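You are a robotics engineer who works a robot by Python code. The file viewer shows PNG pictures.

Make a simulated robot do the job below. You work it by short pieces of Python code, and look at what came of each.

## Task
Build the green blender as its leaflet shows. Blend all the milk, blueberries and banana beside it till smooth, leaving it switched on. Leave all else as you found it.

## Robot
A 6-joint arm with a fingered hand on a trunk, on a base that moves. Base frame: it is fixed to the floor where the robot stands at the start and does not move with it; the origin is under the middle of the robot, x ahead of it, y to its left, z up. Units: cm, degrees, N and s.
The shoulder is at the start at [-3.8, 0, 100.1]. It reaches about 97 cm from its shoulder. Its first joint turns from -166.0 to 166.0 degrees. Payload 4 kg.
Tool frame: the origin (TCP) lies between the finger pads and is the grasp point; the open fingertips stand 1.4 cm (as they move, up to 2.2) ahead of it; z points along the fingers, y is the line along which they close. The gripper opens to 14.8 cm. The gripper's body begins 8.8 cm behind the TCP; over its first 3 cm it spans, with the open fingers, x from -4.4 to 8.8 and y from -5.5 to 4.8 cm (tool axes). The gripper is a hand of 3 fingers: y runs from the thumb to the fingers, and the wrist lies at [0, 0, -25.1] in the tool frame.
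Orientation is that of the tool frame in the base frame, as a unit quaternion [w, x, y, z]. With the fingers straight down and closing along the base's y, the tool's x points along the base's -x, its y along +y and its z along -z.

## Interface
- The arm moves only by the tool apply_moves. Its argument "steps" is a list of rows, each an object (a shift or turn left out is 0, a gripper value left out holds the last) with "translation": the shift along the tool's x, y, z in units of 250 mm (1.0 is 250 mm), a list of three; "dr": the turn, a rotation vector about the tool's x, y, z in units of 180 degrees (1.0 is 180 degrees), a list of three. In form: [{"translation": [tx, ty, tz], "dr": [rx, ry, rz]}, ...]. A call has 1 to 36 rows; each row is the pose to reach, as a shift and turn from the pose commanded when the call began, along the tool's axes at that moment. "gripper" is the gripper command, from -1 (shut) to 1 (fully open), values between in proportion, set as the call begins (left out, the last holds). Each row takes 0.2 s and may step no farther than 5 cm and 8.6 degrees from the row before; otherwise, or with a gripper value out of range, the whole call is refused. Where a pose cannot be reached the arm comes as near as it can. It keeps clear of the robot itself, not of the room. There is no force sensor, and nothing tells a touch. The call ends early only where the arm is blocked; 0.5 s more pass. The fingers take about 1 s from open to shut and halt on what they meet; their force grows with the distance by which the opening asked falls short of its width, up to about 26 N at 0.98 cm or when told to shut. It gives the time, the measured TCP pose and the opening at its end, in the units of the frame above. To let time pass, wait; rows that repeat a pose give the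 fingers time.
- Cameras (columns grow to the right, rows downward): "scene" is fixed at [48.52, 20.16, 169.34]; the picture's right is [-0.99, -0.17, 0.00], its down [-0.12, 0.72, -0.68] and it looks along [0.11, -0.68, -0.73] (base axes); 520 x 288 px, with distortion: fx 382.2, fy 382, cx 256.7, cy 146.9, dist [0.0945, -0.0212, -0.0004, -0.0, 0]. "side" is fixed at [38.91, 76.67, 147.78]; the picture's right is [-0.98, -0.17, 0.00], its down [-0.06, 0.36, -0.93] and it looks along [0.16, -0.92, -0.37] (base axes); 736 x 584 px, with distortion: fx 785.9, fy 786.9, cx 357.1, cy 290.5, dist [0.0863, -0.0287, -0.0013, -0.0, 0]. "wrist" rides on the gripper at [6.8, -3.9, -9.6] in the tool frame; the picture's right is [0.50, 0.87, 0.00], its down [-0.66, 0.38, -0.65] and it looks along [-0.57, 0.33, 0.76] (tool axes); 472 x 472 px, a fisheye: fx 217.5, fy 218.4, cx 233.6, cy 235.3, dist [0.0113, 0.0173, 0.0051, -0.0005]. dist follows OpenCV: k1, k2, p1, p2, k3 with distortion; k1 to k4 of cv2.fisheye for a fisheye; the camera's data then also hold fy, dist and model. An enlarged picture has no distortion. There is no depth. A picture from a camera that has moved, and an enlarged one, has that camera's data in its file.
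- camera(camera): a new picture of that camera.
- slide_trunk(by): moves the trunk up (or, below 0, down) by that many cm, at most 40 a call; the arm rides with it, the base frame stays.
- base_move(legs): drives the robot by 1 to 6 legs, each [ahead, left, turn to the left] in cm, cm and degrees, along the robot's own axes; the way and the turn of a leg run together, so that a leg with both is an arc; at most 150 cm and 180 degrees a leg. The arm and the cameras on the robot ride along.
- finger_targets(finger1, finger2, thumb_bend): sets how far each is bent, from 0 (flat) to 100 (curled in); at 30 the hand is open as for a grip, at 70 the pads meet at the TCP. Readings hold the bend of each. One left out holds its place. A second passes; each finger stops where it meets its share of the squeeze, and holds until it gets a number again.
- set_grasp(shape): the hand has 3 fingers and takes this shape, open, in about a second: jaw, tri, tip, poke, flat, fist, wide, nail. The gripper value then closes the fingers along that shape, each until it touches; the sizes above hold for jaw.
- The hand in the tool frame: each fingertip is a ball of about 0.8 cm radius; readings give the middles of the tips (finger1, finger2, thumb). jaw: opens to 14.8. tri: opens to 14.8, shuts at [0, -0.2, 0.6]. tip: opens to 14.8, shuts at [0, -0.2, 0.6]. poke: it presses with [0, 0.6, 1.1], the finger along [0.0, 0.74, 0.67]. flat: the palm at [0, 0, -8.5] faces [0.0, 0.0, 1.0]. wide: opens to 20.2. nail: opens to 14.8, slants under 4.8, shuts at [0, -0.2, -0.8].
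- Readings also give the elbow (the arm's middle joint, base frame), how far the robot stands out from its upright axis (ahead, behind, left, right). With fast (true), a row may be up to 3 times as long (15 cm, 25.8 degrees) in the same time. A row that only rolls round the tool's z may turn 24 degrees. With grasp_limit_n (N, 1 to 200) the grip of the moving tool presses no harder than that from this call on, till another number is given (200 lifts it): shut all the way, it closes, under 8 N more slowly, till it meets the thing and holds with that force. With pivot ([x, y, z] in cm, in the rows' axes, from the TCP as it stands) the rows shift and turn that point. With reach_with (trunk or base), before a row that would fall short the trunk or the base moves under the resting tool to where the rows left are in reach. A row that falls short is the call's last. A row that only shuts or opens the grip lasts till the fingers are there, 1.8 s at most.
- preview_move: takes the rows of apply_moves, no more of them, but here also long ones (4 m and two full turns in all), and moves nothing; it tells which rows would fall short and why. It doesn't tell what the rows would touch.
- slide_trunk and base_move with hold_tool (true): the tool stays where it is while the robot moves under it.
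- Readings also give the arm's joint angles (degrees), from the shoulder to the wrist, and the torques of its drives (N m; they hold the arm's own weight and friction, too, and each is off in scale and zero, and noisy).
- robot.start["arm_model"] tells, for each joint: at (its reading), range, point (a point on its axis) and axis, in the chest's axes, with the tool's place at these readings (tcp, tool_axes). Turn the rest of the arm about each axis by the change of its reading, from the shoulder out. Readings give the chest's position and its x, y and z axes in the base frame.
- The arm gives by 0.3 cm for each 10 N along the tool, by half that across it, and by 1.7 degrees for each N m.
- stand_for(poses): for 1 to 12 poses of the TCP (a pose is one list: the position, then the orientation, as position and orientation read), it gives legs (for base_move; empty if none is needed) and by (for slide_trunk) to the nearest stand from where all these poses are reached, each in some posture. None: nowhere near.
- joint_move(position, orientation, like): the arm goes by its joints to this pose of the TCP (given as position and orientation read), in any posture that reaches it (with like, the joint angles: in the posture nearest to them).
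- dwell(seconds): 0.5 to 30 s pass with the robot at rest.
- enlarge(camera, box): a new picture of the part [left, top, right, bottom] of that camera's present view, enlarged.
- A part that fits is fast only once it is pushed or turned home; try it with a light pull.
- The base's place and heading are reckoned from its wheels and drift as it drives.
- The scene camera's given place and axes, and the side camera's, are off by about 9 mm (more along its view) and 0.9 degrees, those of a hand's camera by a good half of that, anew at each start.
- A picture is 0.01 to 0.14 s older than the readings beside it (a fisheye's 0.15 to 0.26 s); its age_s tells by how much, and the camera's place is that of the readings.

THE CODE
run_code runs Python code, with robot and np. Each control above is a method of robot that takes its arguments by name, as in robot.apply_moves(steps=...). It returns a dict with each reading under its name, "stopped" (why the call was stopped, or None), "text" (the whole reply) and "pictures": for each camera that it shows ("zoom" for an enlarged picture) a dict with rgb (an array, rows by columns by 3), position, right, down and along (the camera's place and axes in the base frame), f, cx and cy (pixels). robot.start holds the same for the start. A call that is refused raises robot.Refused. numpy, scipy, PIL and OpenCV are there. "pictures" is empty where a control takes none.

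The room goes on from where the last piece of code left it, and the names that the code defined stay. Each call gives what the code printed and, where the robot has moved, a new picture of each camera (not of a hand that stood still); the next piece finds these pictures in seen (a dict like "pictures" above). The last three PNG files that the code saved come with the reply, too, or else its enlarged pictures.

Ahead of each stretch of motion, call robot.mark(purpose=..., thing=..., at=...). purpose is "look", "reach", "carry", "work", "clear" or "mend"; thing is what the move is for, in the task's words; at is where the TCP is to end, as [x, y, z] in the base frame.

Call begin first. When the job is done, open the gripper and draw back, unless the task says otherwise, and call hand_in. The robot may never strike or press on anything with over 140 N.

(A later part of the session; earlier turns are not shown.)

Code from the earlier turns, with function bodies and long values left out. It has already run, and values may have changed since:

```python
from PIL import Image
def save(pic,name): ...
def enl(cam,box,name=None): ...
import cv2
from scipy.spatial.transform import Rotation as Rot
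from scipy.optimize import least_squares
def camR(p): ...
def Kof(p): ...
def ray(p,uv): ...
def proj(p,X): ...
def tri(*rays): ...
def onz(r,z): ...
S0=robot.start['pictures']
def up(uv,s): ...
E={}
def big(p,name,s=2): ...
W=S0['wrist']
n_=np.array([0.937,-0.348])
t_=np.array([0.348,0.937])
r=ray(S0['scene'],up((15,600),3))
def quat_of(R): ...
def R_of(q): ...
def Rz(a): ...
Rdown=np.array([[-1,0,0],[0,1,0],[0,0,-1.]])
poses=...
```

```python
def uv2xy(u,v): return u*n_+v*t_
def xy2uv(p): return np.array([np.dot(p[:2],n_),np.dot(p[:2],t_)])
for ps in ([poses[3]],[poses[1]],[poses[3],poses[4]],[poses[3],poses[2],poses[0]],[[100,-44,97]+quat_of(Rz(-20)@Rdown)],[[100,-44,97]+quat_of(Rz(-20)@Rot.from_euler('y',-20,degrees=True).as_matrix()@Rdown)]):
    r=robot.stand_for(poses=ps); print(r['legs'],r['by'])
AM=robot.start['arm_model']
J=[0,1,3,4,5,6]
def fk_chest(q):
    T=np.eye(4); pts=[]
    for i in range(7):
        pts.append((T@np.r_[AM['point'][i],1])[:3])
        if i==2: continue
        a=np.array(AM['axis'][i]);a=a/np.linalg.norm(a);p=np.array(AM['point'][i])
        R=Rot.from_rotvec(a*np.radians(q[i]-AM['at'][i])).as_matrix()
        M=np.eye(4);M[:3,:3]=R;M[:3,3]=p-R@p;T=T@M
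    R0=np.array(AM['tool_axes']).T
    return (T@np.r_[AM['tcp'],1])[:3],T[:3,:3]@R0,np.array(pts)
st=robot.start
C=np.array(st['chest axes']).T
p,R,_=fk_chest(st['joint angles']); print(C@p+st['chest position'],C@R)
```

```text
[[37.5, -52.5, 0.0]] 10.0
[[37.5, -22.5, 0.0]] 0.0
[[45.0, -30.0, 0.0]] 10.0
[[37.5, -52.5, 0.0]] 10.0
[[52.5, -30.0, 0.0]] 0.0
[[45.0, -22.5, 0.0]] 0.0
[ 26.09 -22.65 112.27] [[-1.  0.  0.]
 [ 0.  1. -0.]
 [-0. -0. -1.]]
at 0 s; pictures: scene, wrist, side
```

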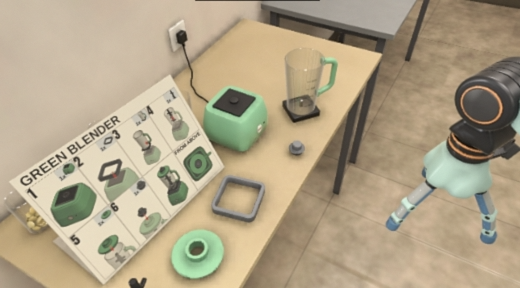

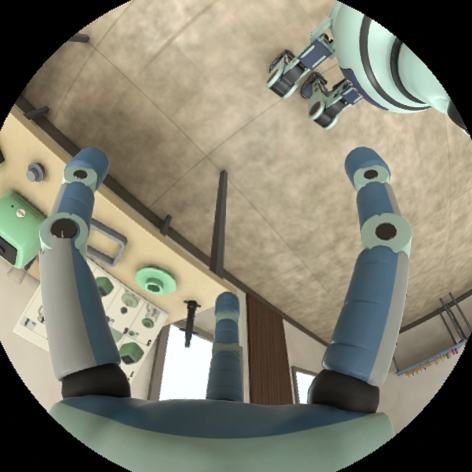

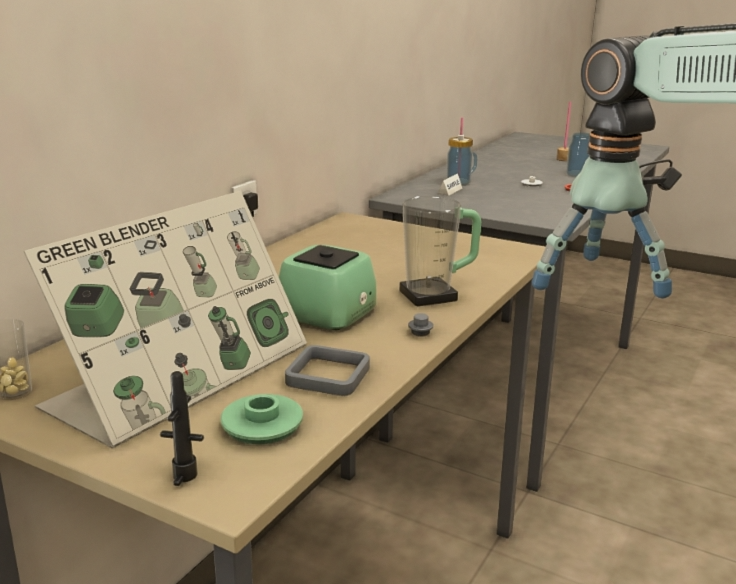

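```python
def show(r,keys=('time_s','stopped','position','orientation','width','bend','fingertips','joint angles','joint torques','trunk travel left (down, up)','robot x, y, heading','stands out','chest position','chest axes')):
    for k in keys: print(k,r.get(k))
robot.mark(purpose='reach',thing='collar of the green blender',at=[63.5,-35.5,89])
r=robot.slide_trunk(by=15.0); show(r)
last=r
```

```text
time_s 2.4
stopped None
position [25.7, -22.6, 127.16]
orientation [0.002, 0.0, 1.0, 0.0]
width 14.81
bend [30.0, 30.0, 30.0]
fingertips [[7.1, 4.12, 0.54], [-7.07, 4.04, 0.58], [-0.02, -8.22, 0.59]]
joint angles [43.8, -8.7, 0.0, 101.5, 4.1, 83.0, -134.1]
joint torques [0.55, -6.96, -0.1, -8.02, 0.09, 0.03, -0.08]
trunk travel left (down, up) [-30.0, 1.7]
robot x, y, heading [0.18, -0.12, -0.2]
stands out [34.1, 26.0, 36.6, 31.8]
chest position [-4.86, 0.0, 115.47]
chest axes [[0.995, 0.0, -0.0996], [0.0, 1.0, 0.0], [0.0996, 0.0, 0.995]]
at 2 s; pictures: scene, wrist, side
```

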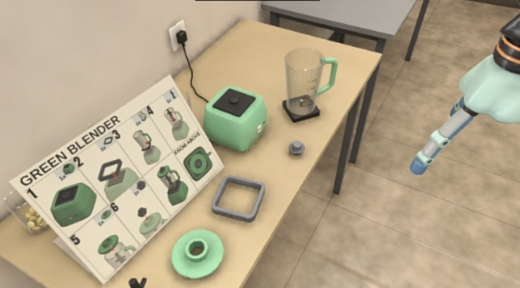

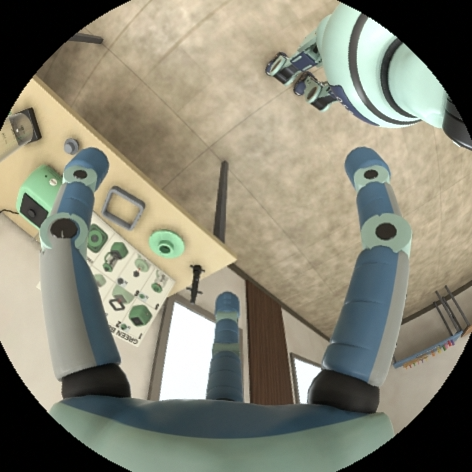

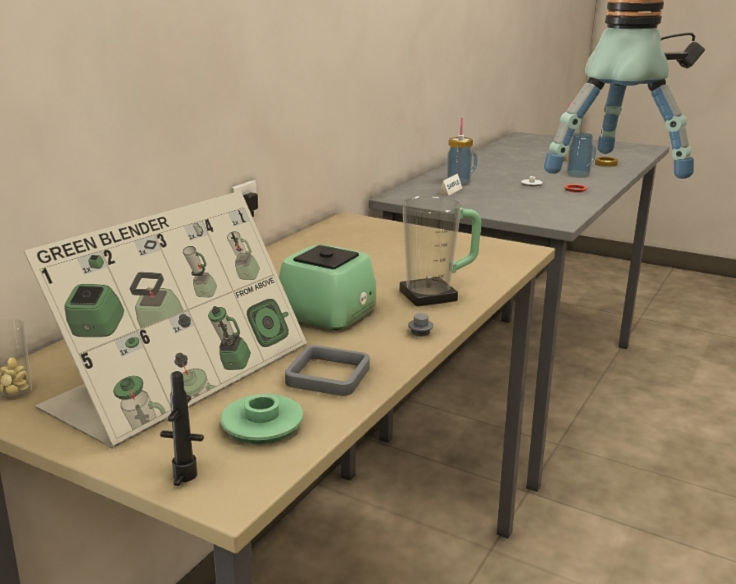

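```python
LOG=[]
def logshot(tag,r):
    pics={c:robot.camera(camera=c)['pictures'][c] for c in ('wrist','scene','side')}
    LOG.append(dict(tag=tag,r={k:v for k,v in r.items() if k!='pictures'},pics=pics)); return pics
logshot('up',last)
tgt=uv2xy(36.8,-22); x0,y0,h0=last['robot x, y, heading']
th=np.radians(-20.4-h0); d=Rz(-h0)[:2,:2]@(tgt-[x0,y0])
leg=Rz(-np.degrees(th)/2)[:2,:2]@d*(th/2)/np.sin(th/2)
print(tgt,leg)
r=robot.base_move(legs=[[float(leg[0]),float(leg[1]),float(np.degrees(th))]]); show(r); last=r
print(xy2uv(np.array(r['robot x, y, heading'])))
```

```text
[ 26.83 -33.42] [ 32.34 -28.15]
time_s 5.3
stopped None
position [44.2, -63.98, 127.2]
orientation [0.001, 0.176, 0.984, 0.001]
width 14.81
bend [30.0, 30.0, 30.0]
fingertips [[7.1, 4.12, 0.54], [-7.07, 4.04, 0.58], [-0.02, -8.22, 0.59]]
joint angles [43.9, -8.7, 0.0, 101.4, 4.2, 83.1, -134.2]
joint torques [0.29, -8.2, -0.22, -8.12, -0.09, 0.04, -0.01]
trunk travel left (down, up) [-29.9, 1.8]
robot x, y, heading [28.07, -33.49, -20.4]
stands out [34.4, 26.0, 36.6, 31.8]
chest position [23.4, -32.03, 115.5]
chest axes [[0.9329, -0.3456, -0.1018], [0.3474, 0.9377, 0.0004], [0.0953, -0.0358, 0.9948]]
[ 37.96 -21.61]
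at 5 s; pictures: scene, wrist, side
```

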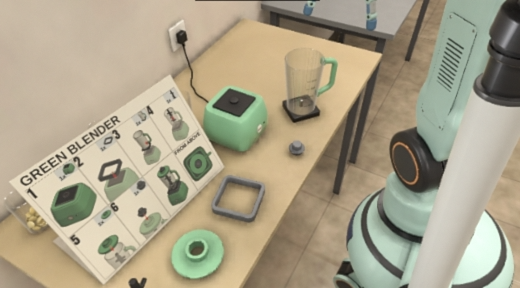

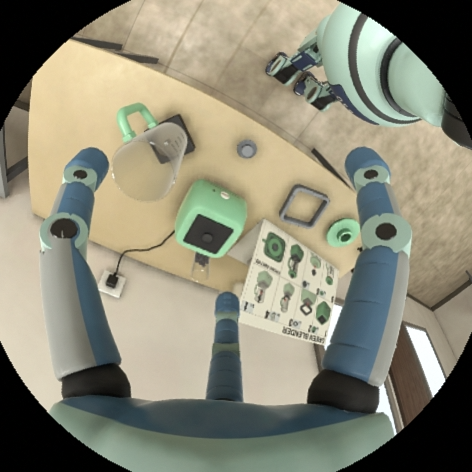

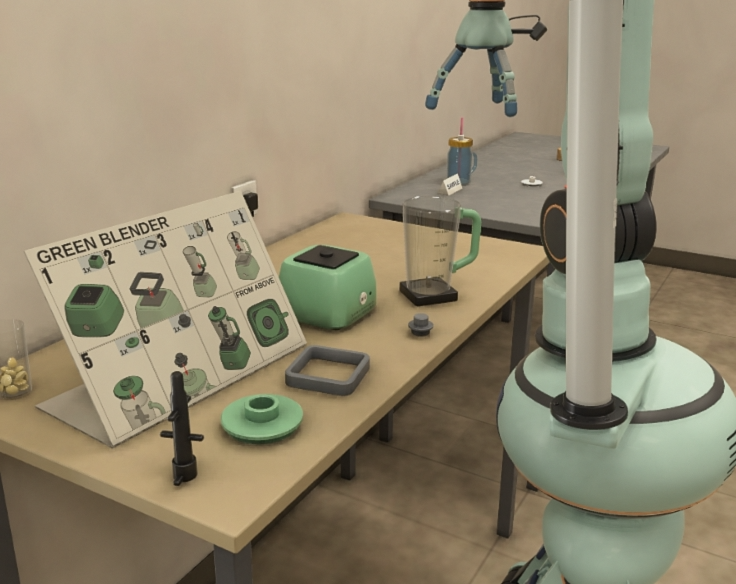

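```python
logshot('stand',last)
def pose_of(r): return np.array(r['position'],float),R_of(r['orientation'])
SH={}
def shot(name,cam,box,savename=None,s=1):
    p=dict(enl(cam,box)); p['cam']=cam; p['name']=name; p['tcp']=pose_of(last); p['box']=box
    SH[name]=p
    if savename: big(p,savename,s)
    return p
shot('w1_base','wrist',[165,170,265,290],'a.png',2)
shot('w1_leaf','wrist',[232,212,345,350],'b.png',2)
shot('w1_jug','wrist',[105,98,205,205],'c.png',2)
shot('w1_frame','wrist',[265,170,345,240])
shot('w1_cap','wrist',[210,110,290,190])
shot('w1_lid','wrist',[305,195,385,275])
for k in SH: print(k,{a:b for a,b in SH[k].items() if a in('position','along','f','cx','cy')})
```

```text
w1_base {'position': array([ 36.44, -65.31, 136.73]), 'along': array([ 0.65,  0.11, -0.75]), 'f': 810.6, 'cx': 311.3, 'cy': 257.8}
w1_leaf {'position': array([ 36.44, -65.31, 136.73]), 'along': array([ 0.65,  0.11, -0.75]), 'f': 627.9, 'cx': 44.0, 'cy': 73.3}
w1_jug {'position': array([ 36.44, -65.31, 136.73]), 'along': array([ 0.65,  0.11, -0.75]), 'f': 690.4, 'cx': 549.4, 'cy': 568.9}
w1_frame {'position': array([ 36.44, -65.31, 136.73]), 'along': array([ 0.65,  0.11, -0.75]), 'f': 1091.7, 'cx': -158.8, 'cy': 407.0}
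w1_cap {'position': array([ 36.44, -65.31, 136.73]), 'along': array([ 0.65,  0.11, -0.75]), 'f': 1056.5, 'cx': 142.9, 'cy': 694.7}
w1_lid {'position': array([ 36.44, -65.31, 136.73]), 'along': array([ 0.65,  0.11, -0.75]), 'f': 953.1, 'cx': -324.4, 'cy': 237.5}
at 5 s; pictures: a.png, b.png, c.png
```

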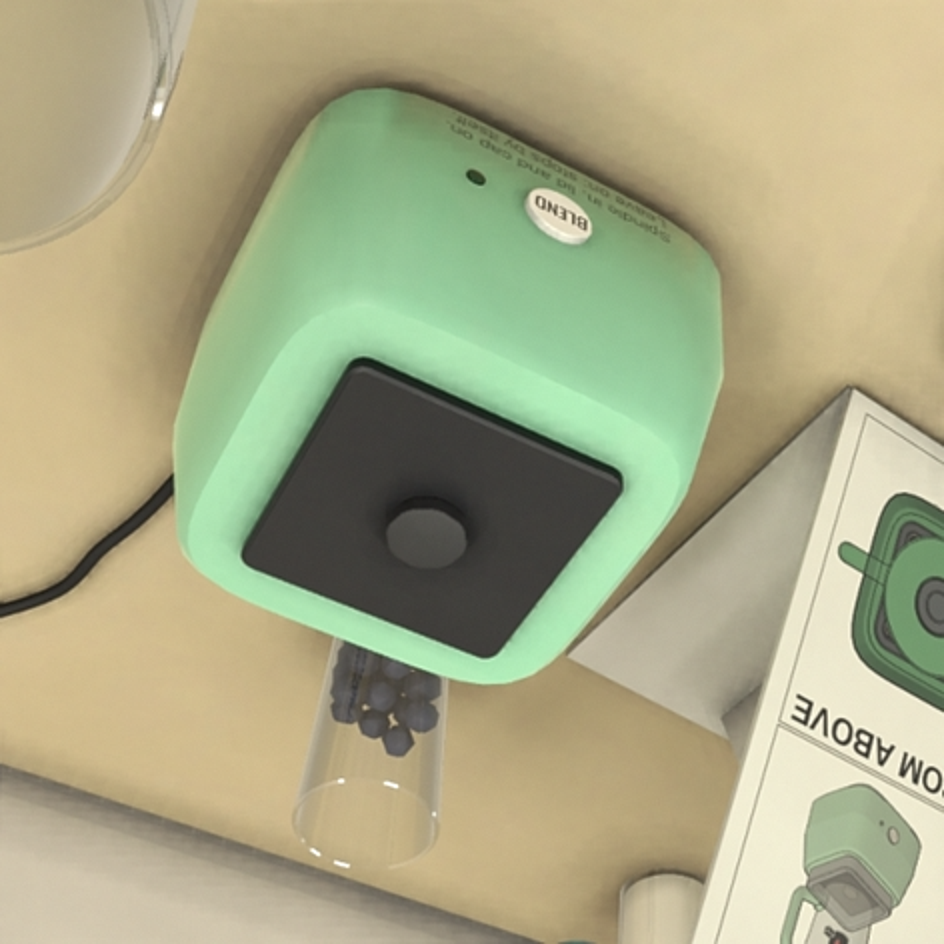

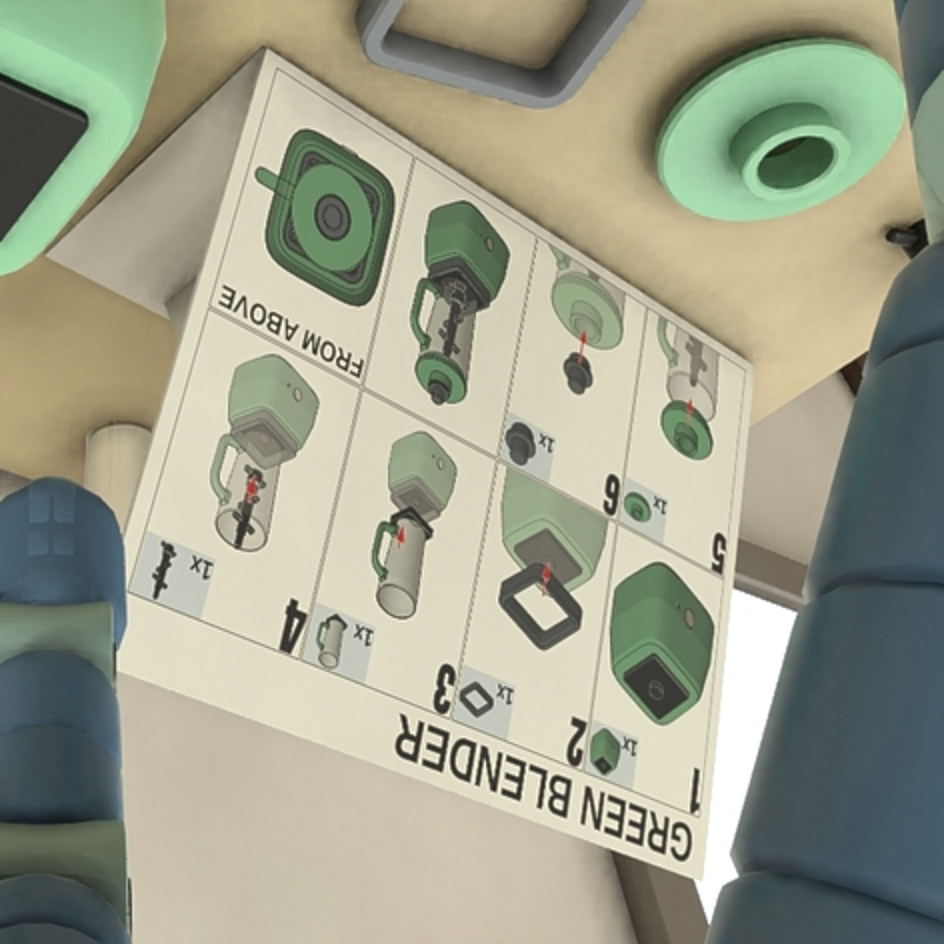

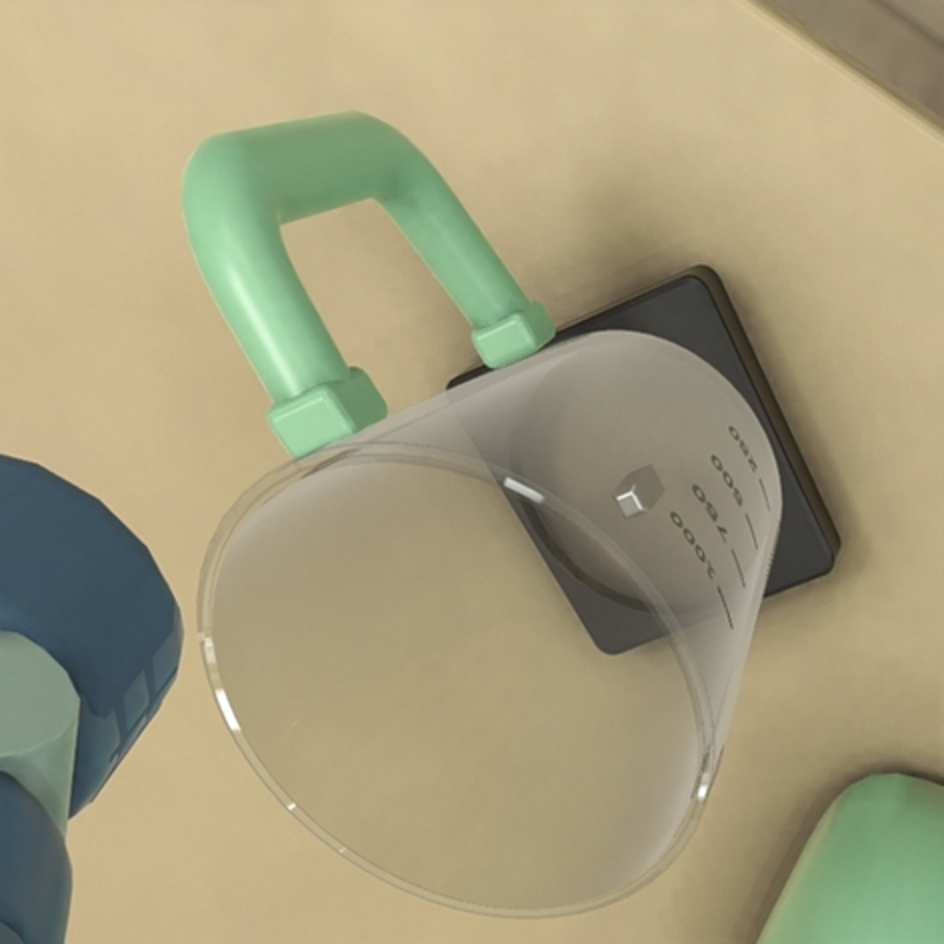

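```python
shot('sd_leaf','side',[20,185,320,455])
shot('sc_leaf','scene',[0,70,240,288])
shot('sc_leafA','scene',[90,75,235,165]); shot('sc_leafB','scene',[10,150,170,245])
for k in ('side_base','side_frame','side_jugfoot','scene_base','scene_frame','scene_jugfoot','scene_jug'):
    p=dict(E[k]); p['cam']=k.split('_')[0]; p['name']=k; p['tcp']=None; SH[k]=p
CAL={'scene':np.zeros(6),'side':np.zeros(6),'wrist':np.zeros(6)}
def corr(p,cal=None,cam=None):
    d=(cal or CAL)[cam or p['cam']]
    R=camR(p); q=dict(p)
    R2=Rot.from_rotvec(np.radians(d[:3])).as_matrix()@R
    q['position']=np.array(p['position'])+R.T@d[3:]
    q['right'],q['down'],q['along']=R2
    return q
TL=np.array([100.1,-15.88,113.47]);TR=np.array([81.75,-51.57,113.6]);BL=np.array([87.31,-9.82,88.26])
def leafframe(TL,TR,BL):
    ex=(TR-TL)/np.linalg.norm(TR-TL); ey=BL-TL; ey-=ex*(ey@ex); ey/=np.linalg.norm(ey); return TL,ex,ey
LF=leafframe(TL,TR,BL); PPC=14
def rectify(p,LF):
    o,ex,ey=LF; gx,gy=np.meshgrid(np.arange(-3*PPC,43*PPC),np.arange(-3*PPC,32*PPC))
    X=o+gx.reshape(-1,1)/PPC*ex+gy.reshape(-1,1)/PPC*ey
    uv=proj(p,X).reshape(*gx.shape,2).astype(np.float32)
    g=cv2.cvtColor(p['rgb'],cv2.COLOR_RGB2GRAY)
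    return cv2.remap(g,uv[...,0],uv[...,1],cv2.INTER_CUBIC),uv
REF,REFuv=rectify(SH['sd_leaf'],LF)
FP=cv2.goodFeaturesToTrack(cv2.GaussianBlur(REF,(0,0),2),120,0.02,22,blockSize=9)[:,0].round().astype(int)
FP=[f for f in FP if 4.5*PPC<f[0]<41.8*PPC and 4*PPC<f[1]<30.5*PPC]
def bil(uv,x,y): return cv2.getRectSubPix(uv[...,0].copy(),(1,1),(float(x),float(y)))[0,0],cv2.getRectSubPix(uv[...,1].copy(),(1,1),(float(x),float(y)))[0,0]
def match_leaf(p,LFx,sr=34,thr=0.85):
    im,uv=rectify(p,LFx); out={}; h=15
    A=cv2.GaussianBlur(REF,(0,0),1.2).astype(np.float32);B=cv2.copyMakeBorder(cv2.GaussianBlur(im,(0,0),1.0).astype(np.float32),60,60,60,60,0)
    for i,(x,y) in enumerate(FP):
        T=A[y-h:y+h+1,x-h:x+h+1]; S=B[60+y-h-sr:60+y+h+1+sr,60+x-h-sr:60+x+h+1+sr]
        m=cv2.matchTemplate(S,T,cv2.TM_CCOEFF_NORMED); j,k=np.unravel_index(m.argmax(),m.shape)
        if m[j,k]<thr or min(j,k)==0 or max(j,k)==2*sr: continue
        dx=.5*(m[j,k-1]-m[j,k+1])/(m[j,k-1]-2*m[j,k]+m[j,k+1]);dy=.5*(m[j-1,k]-m[j+1,k])/(m[j-1,k]-2*m[j,k]+m[j+1,k])
        out[i]=(np.array([x+k-sr+dx,y+j-sr+dy]))
    if len(out)<6: return {}
    ids=list(out); H,inl=cv2.findHomography(np.array([FP[i] for i in ids],float),np.array([out[i] for i in ids]),cv2.RANSAC,1.5)
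    res={}
    for i,ok in zip(ids,inl[:,0]):
        w=np.array(bil(uv,*out[i]))
        if ok and 12<w[0]<p['rgb'].shape[1]-12 and 12<w[1]<p['rgb'].shape[0]-12: res[i]=w
    return res
OBS=[]  # (shot, point id, uv, sigma)
for i,(x,y) in enumerate(FP): OBS.append(('sd_leaf',f'L{i}',REFuv[y,x].astype(float),0.5))
for s in ('sc_leaf','sc_leafA','sc_leafB','w1_leaf'):
    m=match_leaf(SH[s],LF); print(s,len(m),len(FP))
    for i,w in m.items(): OBS.append((s,f'L{i}',w,0.5))
Image.fromarray(np.hstack([REF,rectify(SH['w1_leaf'],LF)[0]])).save('a.png')
shot('side_hand1','side',[410,0,560,125],'b.png')
shot('w1_sock','wrist',[80,255,145,315],'c.png')
```

```text
sc_leaf 88 92
sc_leafA 34 92
sc_leafB 41 92
w1_leaf 5 92
at 5 s; pictures: a.png, b.png, c.png
```

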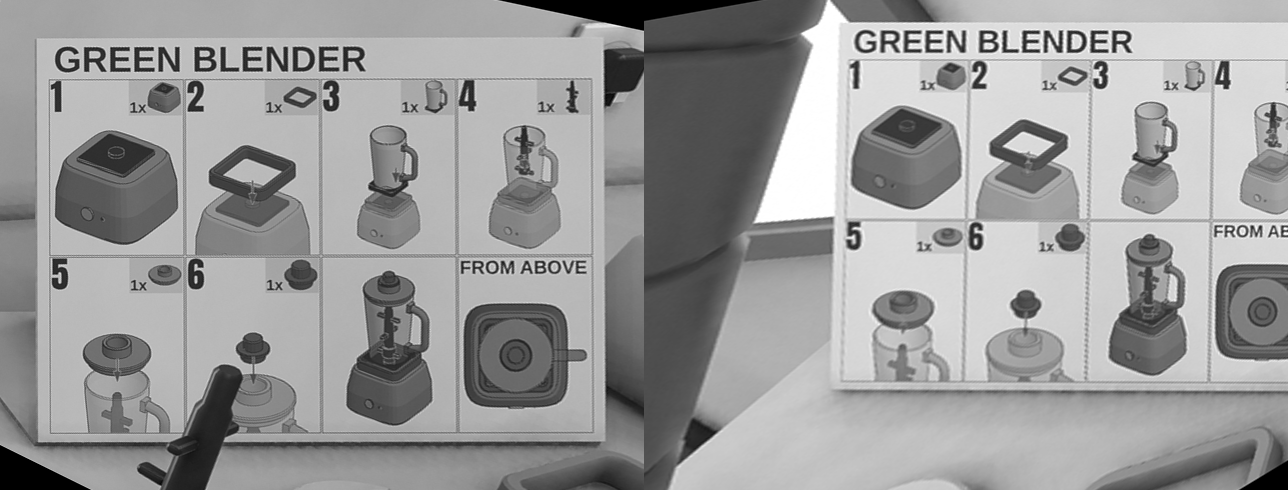

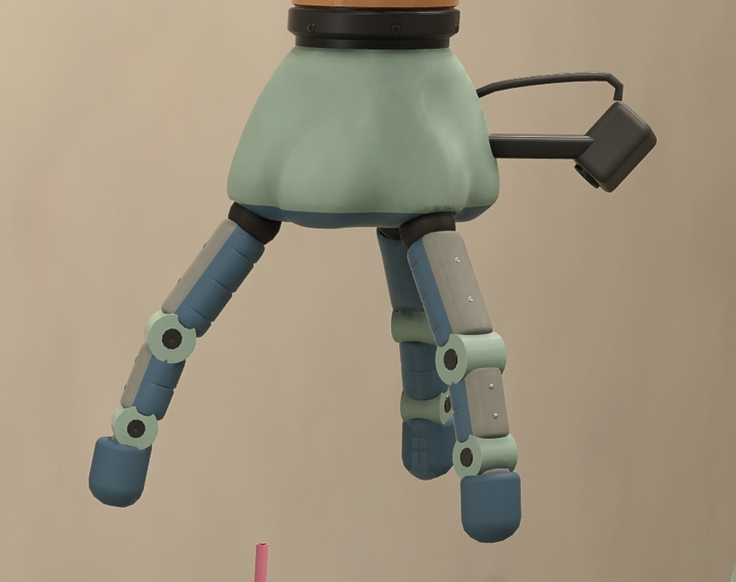

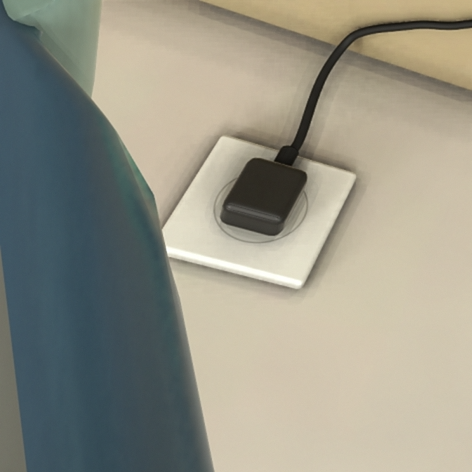

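```python
for k,(s,uv,z) in {'hub':('w1_base',(427,537),100),'button':('w1_base',(560,210),92.5),'leafBR':('w1_leaf',(266,47),88.1),'leafBL':('w1_leaf',(753,364),88.2),'leafTL':('w1_leaf',(703,881),113.5),'lid':('w1_leaf',(797,163),91.5),'peg':('w1_jug',(643,484),89.5)}.items():
    print(k,onz(ray(SH[s],up(uv,2)),z))
for L in LOG: 
    W=L['pics']['wrist']; print(L['tag'],{a:b for a,b in W.items() if a in('position','along','right')})
W=LOG[1]['pics']['wrist']
for k,(uv,z) in {'hub':((207,237),100),'cap':((246,149),90.7),'lid':((345,237),91.5),'leafTL':((326,346),113.5),'leafBR':((262,219),88.1)}.items(): print('w1',k,onz(ray(W,uv),z))
W=LOG[0]['pics']['wrist']
for k,(uv,z) in {'hub':((29,204),100),'cap':((70,146),90.7),'lid':((166,247),91.5),'leafTL':((137,343),113.5),'corner':((237,262),88)}.items(): print('w0',k,onz(ray(W,uv),z))
```

```text
hub [ 69.76 -65.72 100.  ]
button [ 62.27 -62.94  92.5 ]
leafBR [ 70.43 -50.94  88.1 ]
leafBL [ 88.41 -15.93  88.2 ]
leafTL [ 98.99 -23.68 113.5 ]
lid [ 70.5 -24.9  91.5]
peg [ 51.94 -77.56  89.5 ]
up {'position': array([ 18.93, -26.53, 136.71]), 'right': array([-0.5 ,  0.87, -0.  ]), 'along': array([ 0.57,  0.33, -0.76])}
stand {'position': array([ 36.44, -65.31, 136.73]), 'right': array([-0.17,  0.99, -0.  ]), 'along': array([ 0.65,  0.11, -0.75])}
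w1 hub [ 69.44 -65.85 100.  ]
w1 cap [ 51.08 -60.12  90.7 ]
w1 lid [ 70.23 -25.36  91.5 ]
w1 leafTL [ 99.77 -22.94 113.5 ]
w1 leafBR [ 70.86 -51.43  88.1 ]
w0 hub [ 64.31 -63.45 100.  ]
w0 cap [ 48.47 -56.73  90.7 ]
w0 lid [ 66.92 -22.13  91.5 ]
w0 leafTL [ 92.37 -20.61 113.5 ]
w0 corner [65.02  1.38 88.  ]
at 5 s; pictures: none, as the robot has not moved
```

```python
shot('sd_far','side',[325,195,565,300],'a.png')
shot('sc_far','scene',[160,10,400,70],'b.png',2)
shot('w1_far','wrist',[20,30,130,240],'c.png',2)
```

```text
at 5 s; pictures: a.png, b.png, c.png
```

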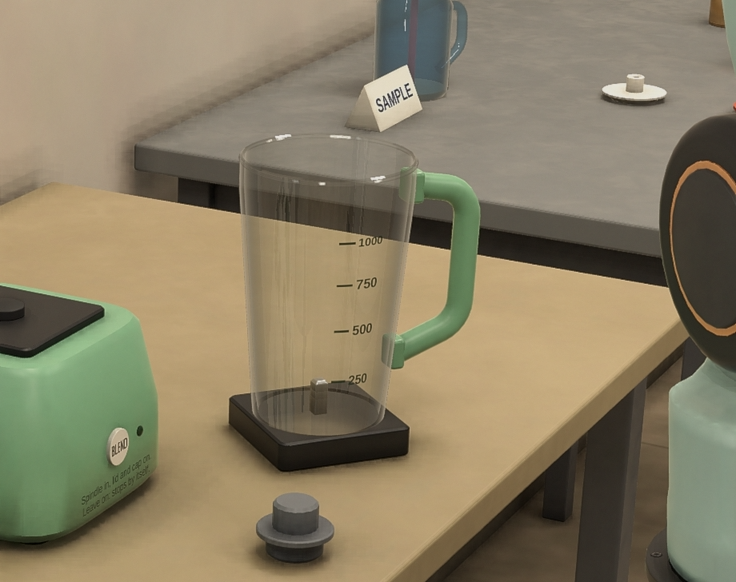

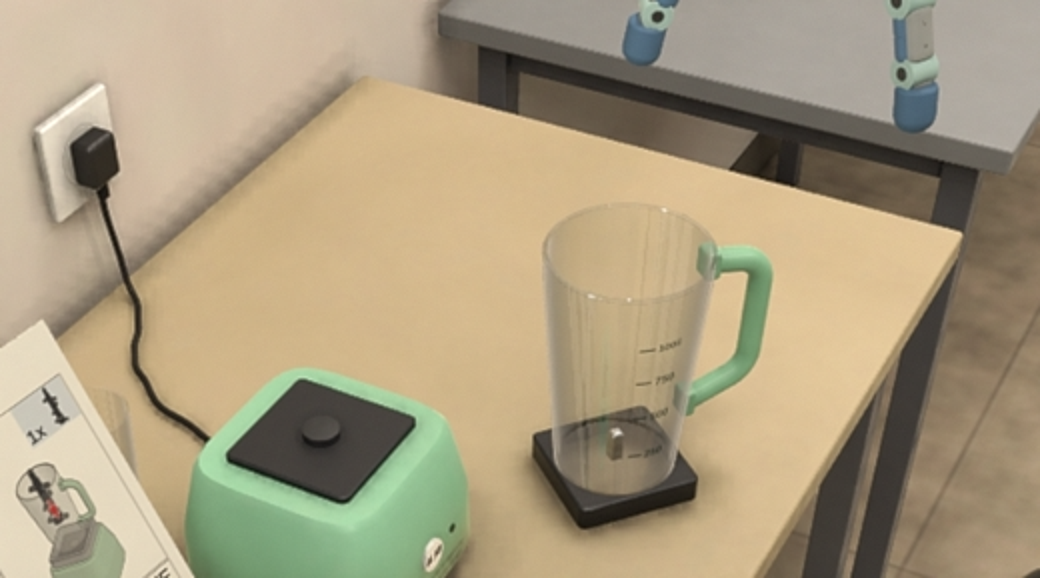

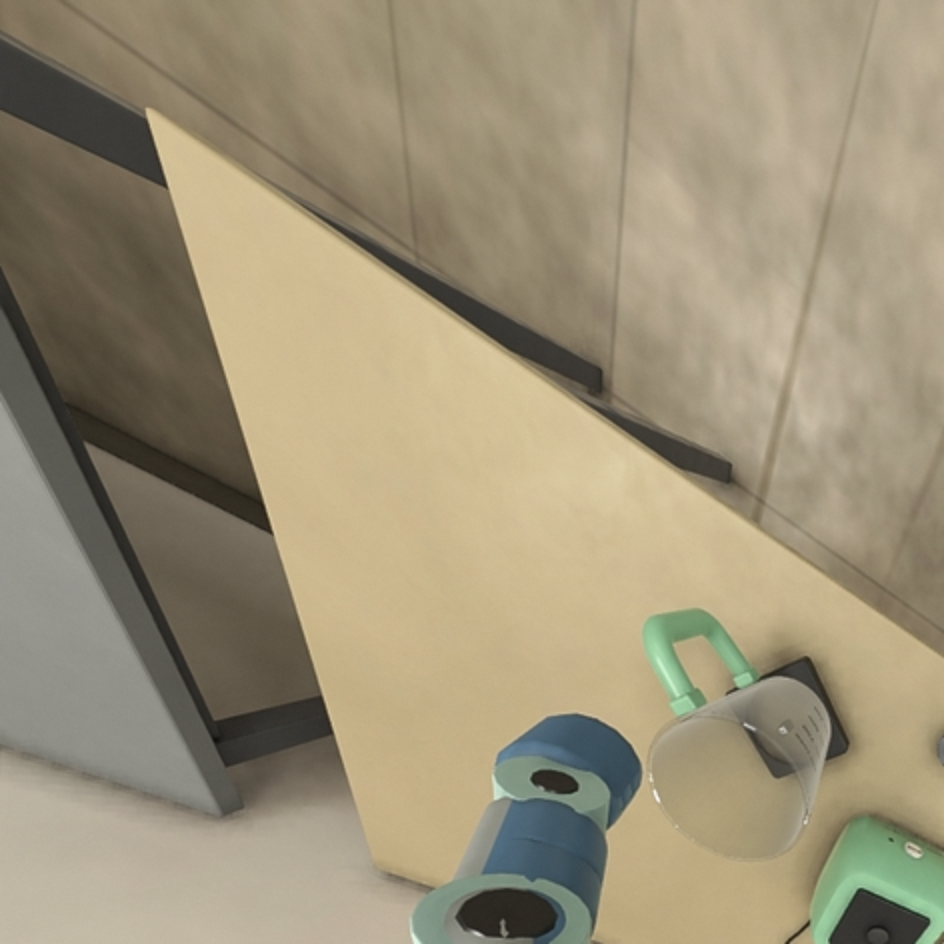

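```python
def addshot(name,p,cam,r=None,epoch=1):
    q=dict(p); q.update(cam=cam,name=name,tcp=pose_of(r) if r is not None else None,epoch=epoch); SH[name]=q
addshot('w0',LOG[0]['pics']['wrist'],'wrist',LOG[0]['r'],0); addshot('ws',S0['wrist'],'wrist',robot.start,0); addshot('w1',LOG[1]['pics']['wrist'],'wrist',LOG[1]['r'])
addshot('sd0',S0['side'],'side'); addshot('sc0',S0['scene'],'scene'); addshot('side_hand',E['side_hand'],'side')
def ob(pid,*l,sig=1.0):
    for s,uv,sc in l: OBS.append((s,pid,up(uv,sc),sig))
OBS=[o for o in OBS if o[0]!='w1_leaf']
ob('hub',('side_base',(361,100),1),('scene_base',(484,195),2),('w1_base',(427,537),2))
ob('button',('side_base',(579,368),1),('scene_base',(740,481),2),('w1_base',(560,212),2))
ob('led',('side_base',(618,337),1),('scene_base',(781,421),2),('w1_base',(476,177),2))
ob('peg',('side_jugfoot',(355,261),1),('scene_jugfoot',(507,236),2),('w1_jug',(627,501),2))
ob('m500',('side_jugfoot',(397,134),1),('scene_jugfoot',(549,209),2),('w1_jug',(758,549),2))
ob('m250',('side_jugfoot',(389,268),1),('scene_jugfoot',(539,301),2),('w1_jug',(770,510),2))
ob('m750',('side_jugfoot',(404,13),1),('scene_jugfoot',(559,120),2),('w1_jug',(745,589),2))
ob('m1000',('sd_far',(339,244),1),('scene_jugfoot',(568,38),2),('w1_jug',(733,628),2))
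ob('Tfar',('sc_far',(962,233),2),('w1_far',(145,107),2),sig=1.5)
ob('Tback',('sc_far',(363,75),2),('w1_far',(372,866),2),('sd_far',(48,182),1),sig=2)
ob('Tnear',('sd0',(471,1077),2),('w0',(237,262),1),sig=1.5)
ob('leafTL',('w1_leaf',(703,881),2),('sd_leaf',(56,142),1),('sc0',(27,545),3),('w0',(137,343),1),sig=1.5)
ob('leafBR',('w1_leaf',(266,47),2),('side_frame',(222,120),1),('sc0',(674,500),3),sig=1.5)
ob('leafBL',('w1_leaf',(753,364),2),('sd_leaf',(245,559),1),('sc0',(312,852),3),sig=1.5)
ob('capT',('sd_far',(296,501),1),('sc0',(892,432),3),('w0',(70,146),1),('ws',(33,172),1),sig=1.5)
ob('lidT',('sd0',(524,803),2),('sc0',(590,745),3),('w1_leaf',(797,163),2),sig=1.5)
KNOWN={}
def tipsw(r): p,R=pose_of(r); return [p+R@np.array(t) for t in r['fingertips']]
t0=tipsw(robot.start); t1=tipsw(last)
for i in range(3): KNOWN[f'f0_{i}']=(t0[i],0); KNOWN[f'f1_{i}']=(t1[i],1)
ob('f0_0',('side_hand',(576,515.5),1),sig=4);ob('f0_1',('side_hand',(138,486),1),sig=4);ob('f0_2',('side_hand',(323,382),1),sig=4)
ob('f1_0',('side_hand1',(491,520.5),1),sig=4);ob('f1_1',('side_hand1',(118,485),1),sig=4);ob('f1_2',('side_hand1',(428,460),1),sig=4)
ob('f1_0',('sc_far',(915,113),2),sig=2.5);ob('f1_1',('sc_far',(641,47),2),sig=2.5)
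ob('f0_0',('sc0',(1465,713),3),sig=1);ob('f0_1',('sc0',(1177,675),3),sig=1)
PIV=np.array([28.07,-33.49,0])
def odo_apply(X,od): return (Rz(od[2])@(np.array(X)-PIV))+PIV+[od[0],od[1],0]
def cshot(p,cal=None,od=None):
    q=corr(p,cal); od=ODO if od is None else od
    e=p.get('epoch',1)
    if p['cam']=='wrist' and e==0:
        q['position']=odo_apply(q['position'],od); 
        for k in('right','down','along'): q[k]=Rz(od[2])@q[k]
    return q
ODO=np.zeros(3); PT={}
SAMEZ=['Tfar','Tback','Tnear']
def BA(verbose=True):
    global ODO
    from scipy.sparse import lil_matrix
    ids=sorted({o[1] for o in OBS}-set(KNOWN)); ids=[i for i in ids if len({(SH[o[0]]['cam'],tuple(SH[o[0]]['position'])) for o in OBS if o[1]==i})>=2]
    ix={k:i for i,k in enumerate(ids)}
    X0=np.array([PT[i] if i in PT else tri(*[ray(cshot(SH[o[0]]),o[2]) for o in OBS if o[1]==i])[0] for i in ids])
    by={}
    for o in OBS:
        if o[1] in ix or o[1] in KNOWN: by.setdefault(o[0],[]).append(o)
    wp=sorted({tuple(SH[s]['position']) for s in by if SH[s]['cam']=='wrist'}); nw=len(wp)
    sig=np.r_[[.55]*3,[.6,.6,.9],[.55]*3,[.6,.6,.9],[.35]*3,[.35]*3,1.0,1.0,0.8,np.tile([.08,.08,.08,.05,.05,.05],nw)]
    n0=len(sig)
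    def res(x,det=False):
        cal={'scene':x[:6],'side':x[6:12],'wrist':x[12:18]}; od=x[18:21]; X=x[n0:].reshape(-1,3); out=[x[:n0]/sig]; D={}
        for s,l in by.items():
            c=cal
            if SH[s]['cam']=='wrist':
                j=wp.index(tuple(SH[s]['position'])); c={'wrist':cal['wrist']+x[21+6*j:27+6*j]}
            P=np.array([X[ix[o[1]]] if o[1] in ix else (odo_apply(KNOWN[o[1]][0],od) if KNOWN[o[1]][1]==0 else KNOWN[o[1]][0]) for o in l])
            e=proj(cshot(SH[s],c,od),P)-np.array([o[2] for o in l]); D[s]=(l,e)
            out.append((e/np.array([o[3] for o in l])[:,None]).ravel())
        z=[X[ix[k],2] for k in SAMEZ if k in ix]; out.append((np.array(z)-np.mean(z))/0.1)
        out.append([(X[ix['leafBR'],2]-X[ix['leafBL'],2])/0.05])
        return D if det else np.concatenate(out)
    x0=np.r_[CAL['scene'],CAL['side'],CAL['wrist'],ODO,np.zeros(6*nw),X0.ravel()]
    s=least_squares(res,x0,loss='soft_l1',f_scale=2.0,max_nfev=25,x_scale=1.0)
    x=s.x; CAL['scene'],CAL['side'],CAL['wrist']=x[:6],x[6:12],x[12:18]; ODO=x[18:21]
    for k in ids: PT[k]=x[n0:].reshape(-1,3)[ix[k]]
    cov=np.linalg.inv(s.jac.T@s.jac); sd=np.sqrt(np.diag(cov))
    if verbose:
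        print(CAL,ODO); print('sd',sd[:21]); print('pose',x[21:n0].reshape(-1,6))
        for sname,(l,e) in res(x,True).items():
            print(sname,len(l),'rms %.2f'%np.sqrt((e**2).mean()),[(o[1],ee.round(1).tolist()) for o,ee in zip(l,e) if np.abs(ee).max()>2*o[3]][:8])
        for k in ids:
            if not k.startswith('L'): print(k,PT[k],sd[n0+3*ix[k]:n0+3*ix[k]+3])
import time; t=time.time(); BA(); print(time.time()-t)
```

```text
{'scene': array([-0.93,  0.85, -0.51,  0.89,  1.66,  0.54]), 'side': array([ 0.63,  0.7 ,  0.51,  1.57, -1.35,  1.44]), 'wrist': array([-0.07,  0.08,  0.35,  1.83, -0.4 , -0.9 ])} [-0.92 -0.28  0.25]
sd [0.28 0.27 0.27 0.48 0.51 0.53 0.22 0.26 0.26 0.64 0.53 0.78 0.26 0.26 0.27 0.75 0.31 0.34 0.37 0.48 0.45]
pose [[ 0.05  0.08  0.03 -0.02  0.02 -0.01]
 [ 0.02  0.02  0.04 -0.01  0.02 -0.01]
 [-0.08 -0.1  -0.03  0.08 -0.04  0.  ]]
sd_leaf 90 rms 0.37 []
sc_leaf 88 rms 0.27 []
sc_leafA 34 rms 0.24 []
sc_leafB 41 rms 0.28 []
side_base 3 rms 0.72 []
scene_base 3 rms 10.32 [('hub', [0.4, -15.3]), ('button', [-0.9, -14.1]), ('led', [-0.8, -14.3])]
w1_base 3 rms 0.36 []
side_jugfoot 4 rms 1.04 [('peg', [2.0, 1.2])]
scene_jugfoot 5 rms 8.86 [('peg', [-2.7, -11.2]), ('m500', [-1.9, -13.4]), ('m250', [-2.3, -12.3]), ('m750', [-1.9, -12.8]), ('m1000', [-1.7, -11.9])]
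w1_jug 5 rms 1.16 [('peg', [-0.0, 3.0])]
sd_far 3 rms 3.41 [('Tback', [6.8, 3.7])]
sc_far 4 rms 8.36 [('f1_0', [-18.6, -5.4]), ('f1_1', [-12.6, -4.6])]
w1_far 2 rms 3.69 [('Tfar', [-3.2, 0.6]), ('Tback', [6.5, 1.5])]
sd0 2 rms 1.31 []
w0 3 rms 5.09 [('Tnear', [-5.2, 0.2]), ('leafTL', [-2.5, 3.8]), ('capT', [-3.1, 9.9])]
w1_leaf 4 rms 1.57 [('leafBR', [-3.6, -0.9])]
sc0 7 rms 4.28 [('leafTL', [2.3, -9.7]), ('leafBR', [0.1, -3.9]), ('leafBL', [0.4, -7.9]), ('lidT', [-0.3, -6.9]), ('f0_0', [-3.2, -2.5]), ('f0_1', [-0.3, -2.8])]
side_frame 1 rms 0.56 []
ws 1 rms 7.64 [('capT', [-3.1, 10.4])]
side_hand 3 rms 21.46 [('f0_0', [0.7, 32.0]), ('f0_1', [1.6, 31.2]), ('f0_2', [-1.4, 27.6])]
side_hand1 3 rms 31.32 [('f1_0', [-47.1, 12.3]), ('f1_1', [-40.4, 12.5]), ('f1_2', [-40.1, 11.0])]
Tback [  81.14 -133.49   85.72] [0.77 1.71 0.68]
Tfar [  23.42 -114.01   85.4 ] [0.59 1.24 0.69]
Tnear [65.98  2.34 85.61] [0.54 0.83 0.67]
button [ 62.02 -61.14  91.03] [0.43 0.71 0.45]
capT [ 50.55 -57.66  89.78] [0.41 1.3  0.69]
hub [ 69.88 -63.99  98.75] [0.46 0.72 0.41]
leafBL [ 88.8  -12.34  86.56] [0.58 0.58 0.51]
leafBR [ 70.23 -49.1   86.58] [0.46 0.7  0.51]
leafTL [102.17 -18.89 112.02] [0.65 0.63 0.42]
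led [ 61.22 -63.96  91.05] [0.43 0.72 0.45]
lidT [ 70.21 -21.75  89.91] [0.49 0.59 0.51]
m1000 [ 49.81 -70.66 101.85] [0.39 0.76 0.37]
m250 [ 50.   -71.47  92.33] [0.41 0.76 0.43]
m500 [ 49.93 -71.16  95.9 ] [0.4  0.76 0.41]
m750 [ 49.87 -70.9   99.06] [0.4  0.76 0.38]
peg [ 51.24 -76.3   90.59] [0.42 0.79 0.45]
49.50627875328064
at 5 s; pictures: none, as the robot has not moved
```

```python
EPO={0:np.zeros(3)}   # offsets of other epochs into the epoch-1 frame
PIVS={0:PIV}
def ep_apply(X,e,epo):
    if e==1: return np.array(X,float)
    od=epo[e]; pv=PIVS[e]; return (np.array(X,float)-pv)@Rz(od[2]).T+pv+[od[0],od[1],0]
def cshot(p,cal=None,epo=None):
    q=corr(p,cal); epo=EPO if epo is None else epo
    e=p.get('epoch',1) if p['cam']=='wrist' else 0
    if e!=1:
        q['position']=ep_apply(q['position'],e,epo); R=Rz(epo[e][2])
        for k in('right','down','along'): q[k]=R@q[k]
    return q
def BA(verbose=True,iters=8):
    ids=sorted({o[1] for o in OBS}-set(KNOWN)); ids=[i for i in ids if len({(SH[o[0]]['cam'],tuple(SH[o[0]]['position'])) for o in OBS if o[1]==i})>=2]
    ix={k:i for i,k in enumerate(ids)}
    X=np.array([PT[i] if i in PT else tri(*[ray(cshot(SH[o[0]]),o[2]) for o in OBS if o[1]==i])[0] for i in ids])
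    by={}
    for o in OBS:
        if o[1] in ix or o[1] in KNOWN: by.setdefault(o[0],[]).append(o)
    wp=sorted({tuple(SH[s]['position']) for s in by if SH[s]['cam']=='wrist'}); nw=len(wp); es=sorted(EPO); ne=len(es); a=18+3*ne
    sig=np.r_[[.55]*3,[.6,.6,.9],[.55]*3,[.6,.6,.9],[.35]*3,[.35]*3,np.tile([5.,5,3],ne),np.tile([.08,.08,.08,.05,.05,.05],nw)]
    n0=len(sig); allo=[o for l in by.values() for o in l]; pid=np.repeat([ix.get(o[1],-1) for o in allo],2); sg=np.repeat([o[3] for o in allo],2)
    def res(x,X):
        cal={'scene':x[:6],'side':x[6:12],'wrist':x[12:18]}; epo={e:x[18+3*i:21+3*i] for i,e in enumerate(es)}; out=[]
        for s,l in by.items():
            c=cal
            if SH[s]['cam']=='wrist':
                j=wp.index(tuple(SH[s]['position'])); c={'wrist':cal['wrist']+x[a+6*j:a+6+6*j]}
            P=np.array([X[ix[o[1]]] if o[1] in ix else ep_apply(KNOWN[o[1]][0],KNOWN[o[1]][1],epo) for o in l])
            out.append((proj(cshot(SH[s],c,epo),P)-np.array([o[2] for o in l])).ravel())
        return np.concatenate(out)/sg
    x=np.r_[CAL['scene'],CAL['side'],CAL['wrist'],np.concatenate([EPO[e] for e in es]),np.zeros(6*nw)]
    N=n0+X.size; Cn=[]
    for grp,s_ in SAME:
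        g=[k for k in grp if k in ix]
        for k1,k2 in zip(g[:-1],g[1:]):
            row=np.zeros(N); row[n0+3*ix[k1]+2]=1/s_; row[n0+3*ix[k2]+2]=-1/s_; Cn.append(row)
    Cn=np.array(Cn)
    for it in range(iters):
        r=res(x,X); Jm=np.zeros((len(r),N))
        for j in range(n0):
            d=x.copy(); d[j]+=1e-3; Jm[:,j]=(res(d,X)-r)/1e-3
        for c in range(3):
            Xd=X.copy(); Xd[:,c]+=1e-3; dr=(res(x,Xd)-r)/1e-3; m=pid>=0; Jm[np.where(m)[0],n0+3*pid[m]+c]=dr[m]
        w=1/np.sqrt(np.sqrt(1+(r/2)**2)) if it>1 else np.ones(len(r))
        A=np.vstack([Jm*w[:,None],np.c_[np.diag(1/sig),np.zeros((n0,X.size))],Cn]); b=np.r_[r*w,x/sig,Cn@np.r_[x,X.ravel()]]
        H=A.T@A; d=-np.linalg.solve(H,A.T@b); x=x+d[:n0]; X=X+d[n0:].reshape(-1,3)
    sd=np.sqrt(np.diag(np.linalg.inv(H))); CAL['scene'],CAL['side'],CAL['wrist']=x[:6],x[6:12],x[12:18]
    for i,e in enumerate(es): EPO[e]=x[18+3*i:21+3*i]
    for k in ids: PT[k]=X[ix[k]]
    if verbose:
        print(CAL,EPO); print('sd',sd[:a]); print('pose',x[a:n0].reshape(-1,6)); e=(res(x,X)*sg).reshape(-1,2); i=0
        for sname,l in by.items():
            ee=e[i:i+len(l)]; i+=len(l)
            print(sname,len(l),'rms %.2f'%np.sqrt((ee**2).mean()),[(o[1],q.round(1).tolist()) for o,q in zip(l,ee) if np.abs(q).max()>2*o[3]][:8])
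        for k in ids:
            if not k.startswith('L'): print(k,PT[k],sd[n0+3*ix[k]:n0+3*ix[k]+3])
SAME=[(['Tfar','Tback','Tnear'],0.15),(['leafBR','leafBL'],0.07)]
t=time.time(); BA(); print(time.time()-t)
```

```text
{'scene': array([-0.62,  0.75, -1.07, -0.13,  0.74,  1.07]), 'side': array([ 0.39,  0.08,  0.44, -0.75,  0.15,  0.74]), 'wrist': array([ 0.2 , -0.22,  0.65,  0.13, -0.22,  0.12])} {0: array([ 0.81, -1.49,  0.27])}
sd [0.17 0.2  0.21 0.29 0.24 0.3  0.12 0.21 0.19 0.38 0.24 0.49 0.21 0.23 0.23 0.27 0.18 0.17 0.22 0.46 0.3 ]
pose [[ 0.02  0.    0.04 -0.    0.01 -0.  ]
 [ 0.01  0.02  0.02 -0.01  0.01 -0.  ]
 [-0.02 -0.03 -0.02  0.01 -0.02  0.01]]
sd_leaf 90 rms 0.07 []
sc_leaf 88 rms 0.20 []
sc_leafA 34 rms 0.08 []
sc_leafB 41 rms 0.11 []
side_base 3 rms 0.22 []
scene_base 3 rms 0.31 []
w1_base 3 rms 0.35 []
side_jugfoot 4 rms 0.29 []
scene_jugfoot 5 rms 0.28 []
w1_jug 5 rms 0.58 []
sd_far 3 rms 0.62 []
sc_far 4 rms 1.79 []
w1_far 2 rms 0.47 []
sd0 2 rms 0.41 []
w0 3 rms 1.77 []
w1_leaf 4 rms 0.47 []
sc0 7 rms 0.50 []
side_frame 1 rms 0.16 []
ws 1 rms 1.73 []
side_hand 3 rms 2.29 []
side_hand1 3 rms 1.19 []
Tback [  83.29 -136.64   84.97] [0.5  1.   0.44]
Tfar [  25.14 -114.98   84.97] [0.37 0.7  0.46]
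Tnear [67.78  2.06 84.99] [0.47 0.63 0.44]
button [ 63.69 -62.55  90.03] [0.18 0.29 0.26]
capT [ 52.25 -59.63  88.52] [0.17 0.63 0.34]
hub [ 71.58 -65.36  97.84] [0.2  0.3  0.23]
leafBL [ 90.55 -12.89  85.66] [0.43 0.42 0.31]
leafBR [ 71.89 -49.98  85.68] [0.24 0.33 0.3 ]
leafTL [103.87 -19.34 111.34] [0.46 0.44 0.26]
led [ 62.87 -65.38  90.06] [0.17 0.29 0.26]
lidT [ 71.79 -22.54  89.05] [0.33 0.38 0.33]
m1000 [ 51.37 -72.23 101.  ] [0.13 0.28 0.2 ]
m250 [ 51.54 -73.04  91.33] [0.15 0.29 0.24]
m500 [ 51.47 -72.72  94.93] [0.14 0.29 0.22]
m750 [ 51.42 -72.48  98.11] [0.13 0.28 0.21]
peg [ 52.76 -77.9   89.61] [0.16 0.31 0.26]
3.019132614135742
at 5 s; pictures: none, as the robot has not moved
```

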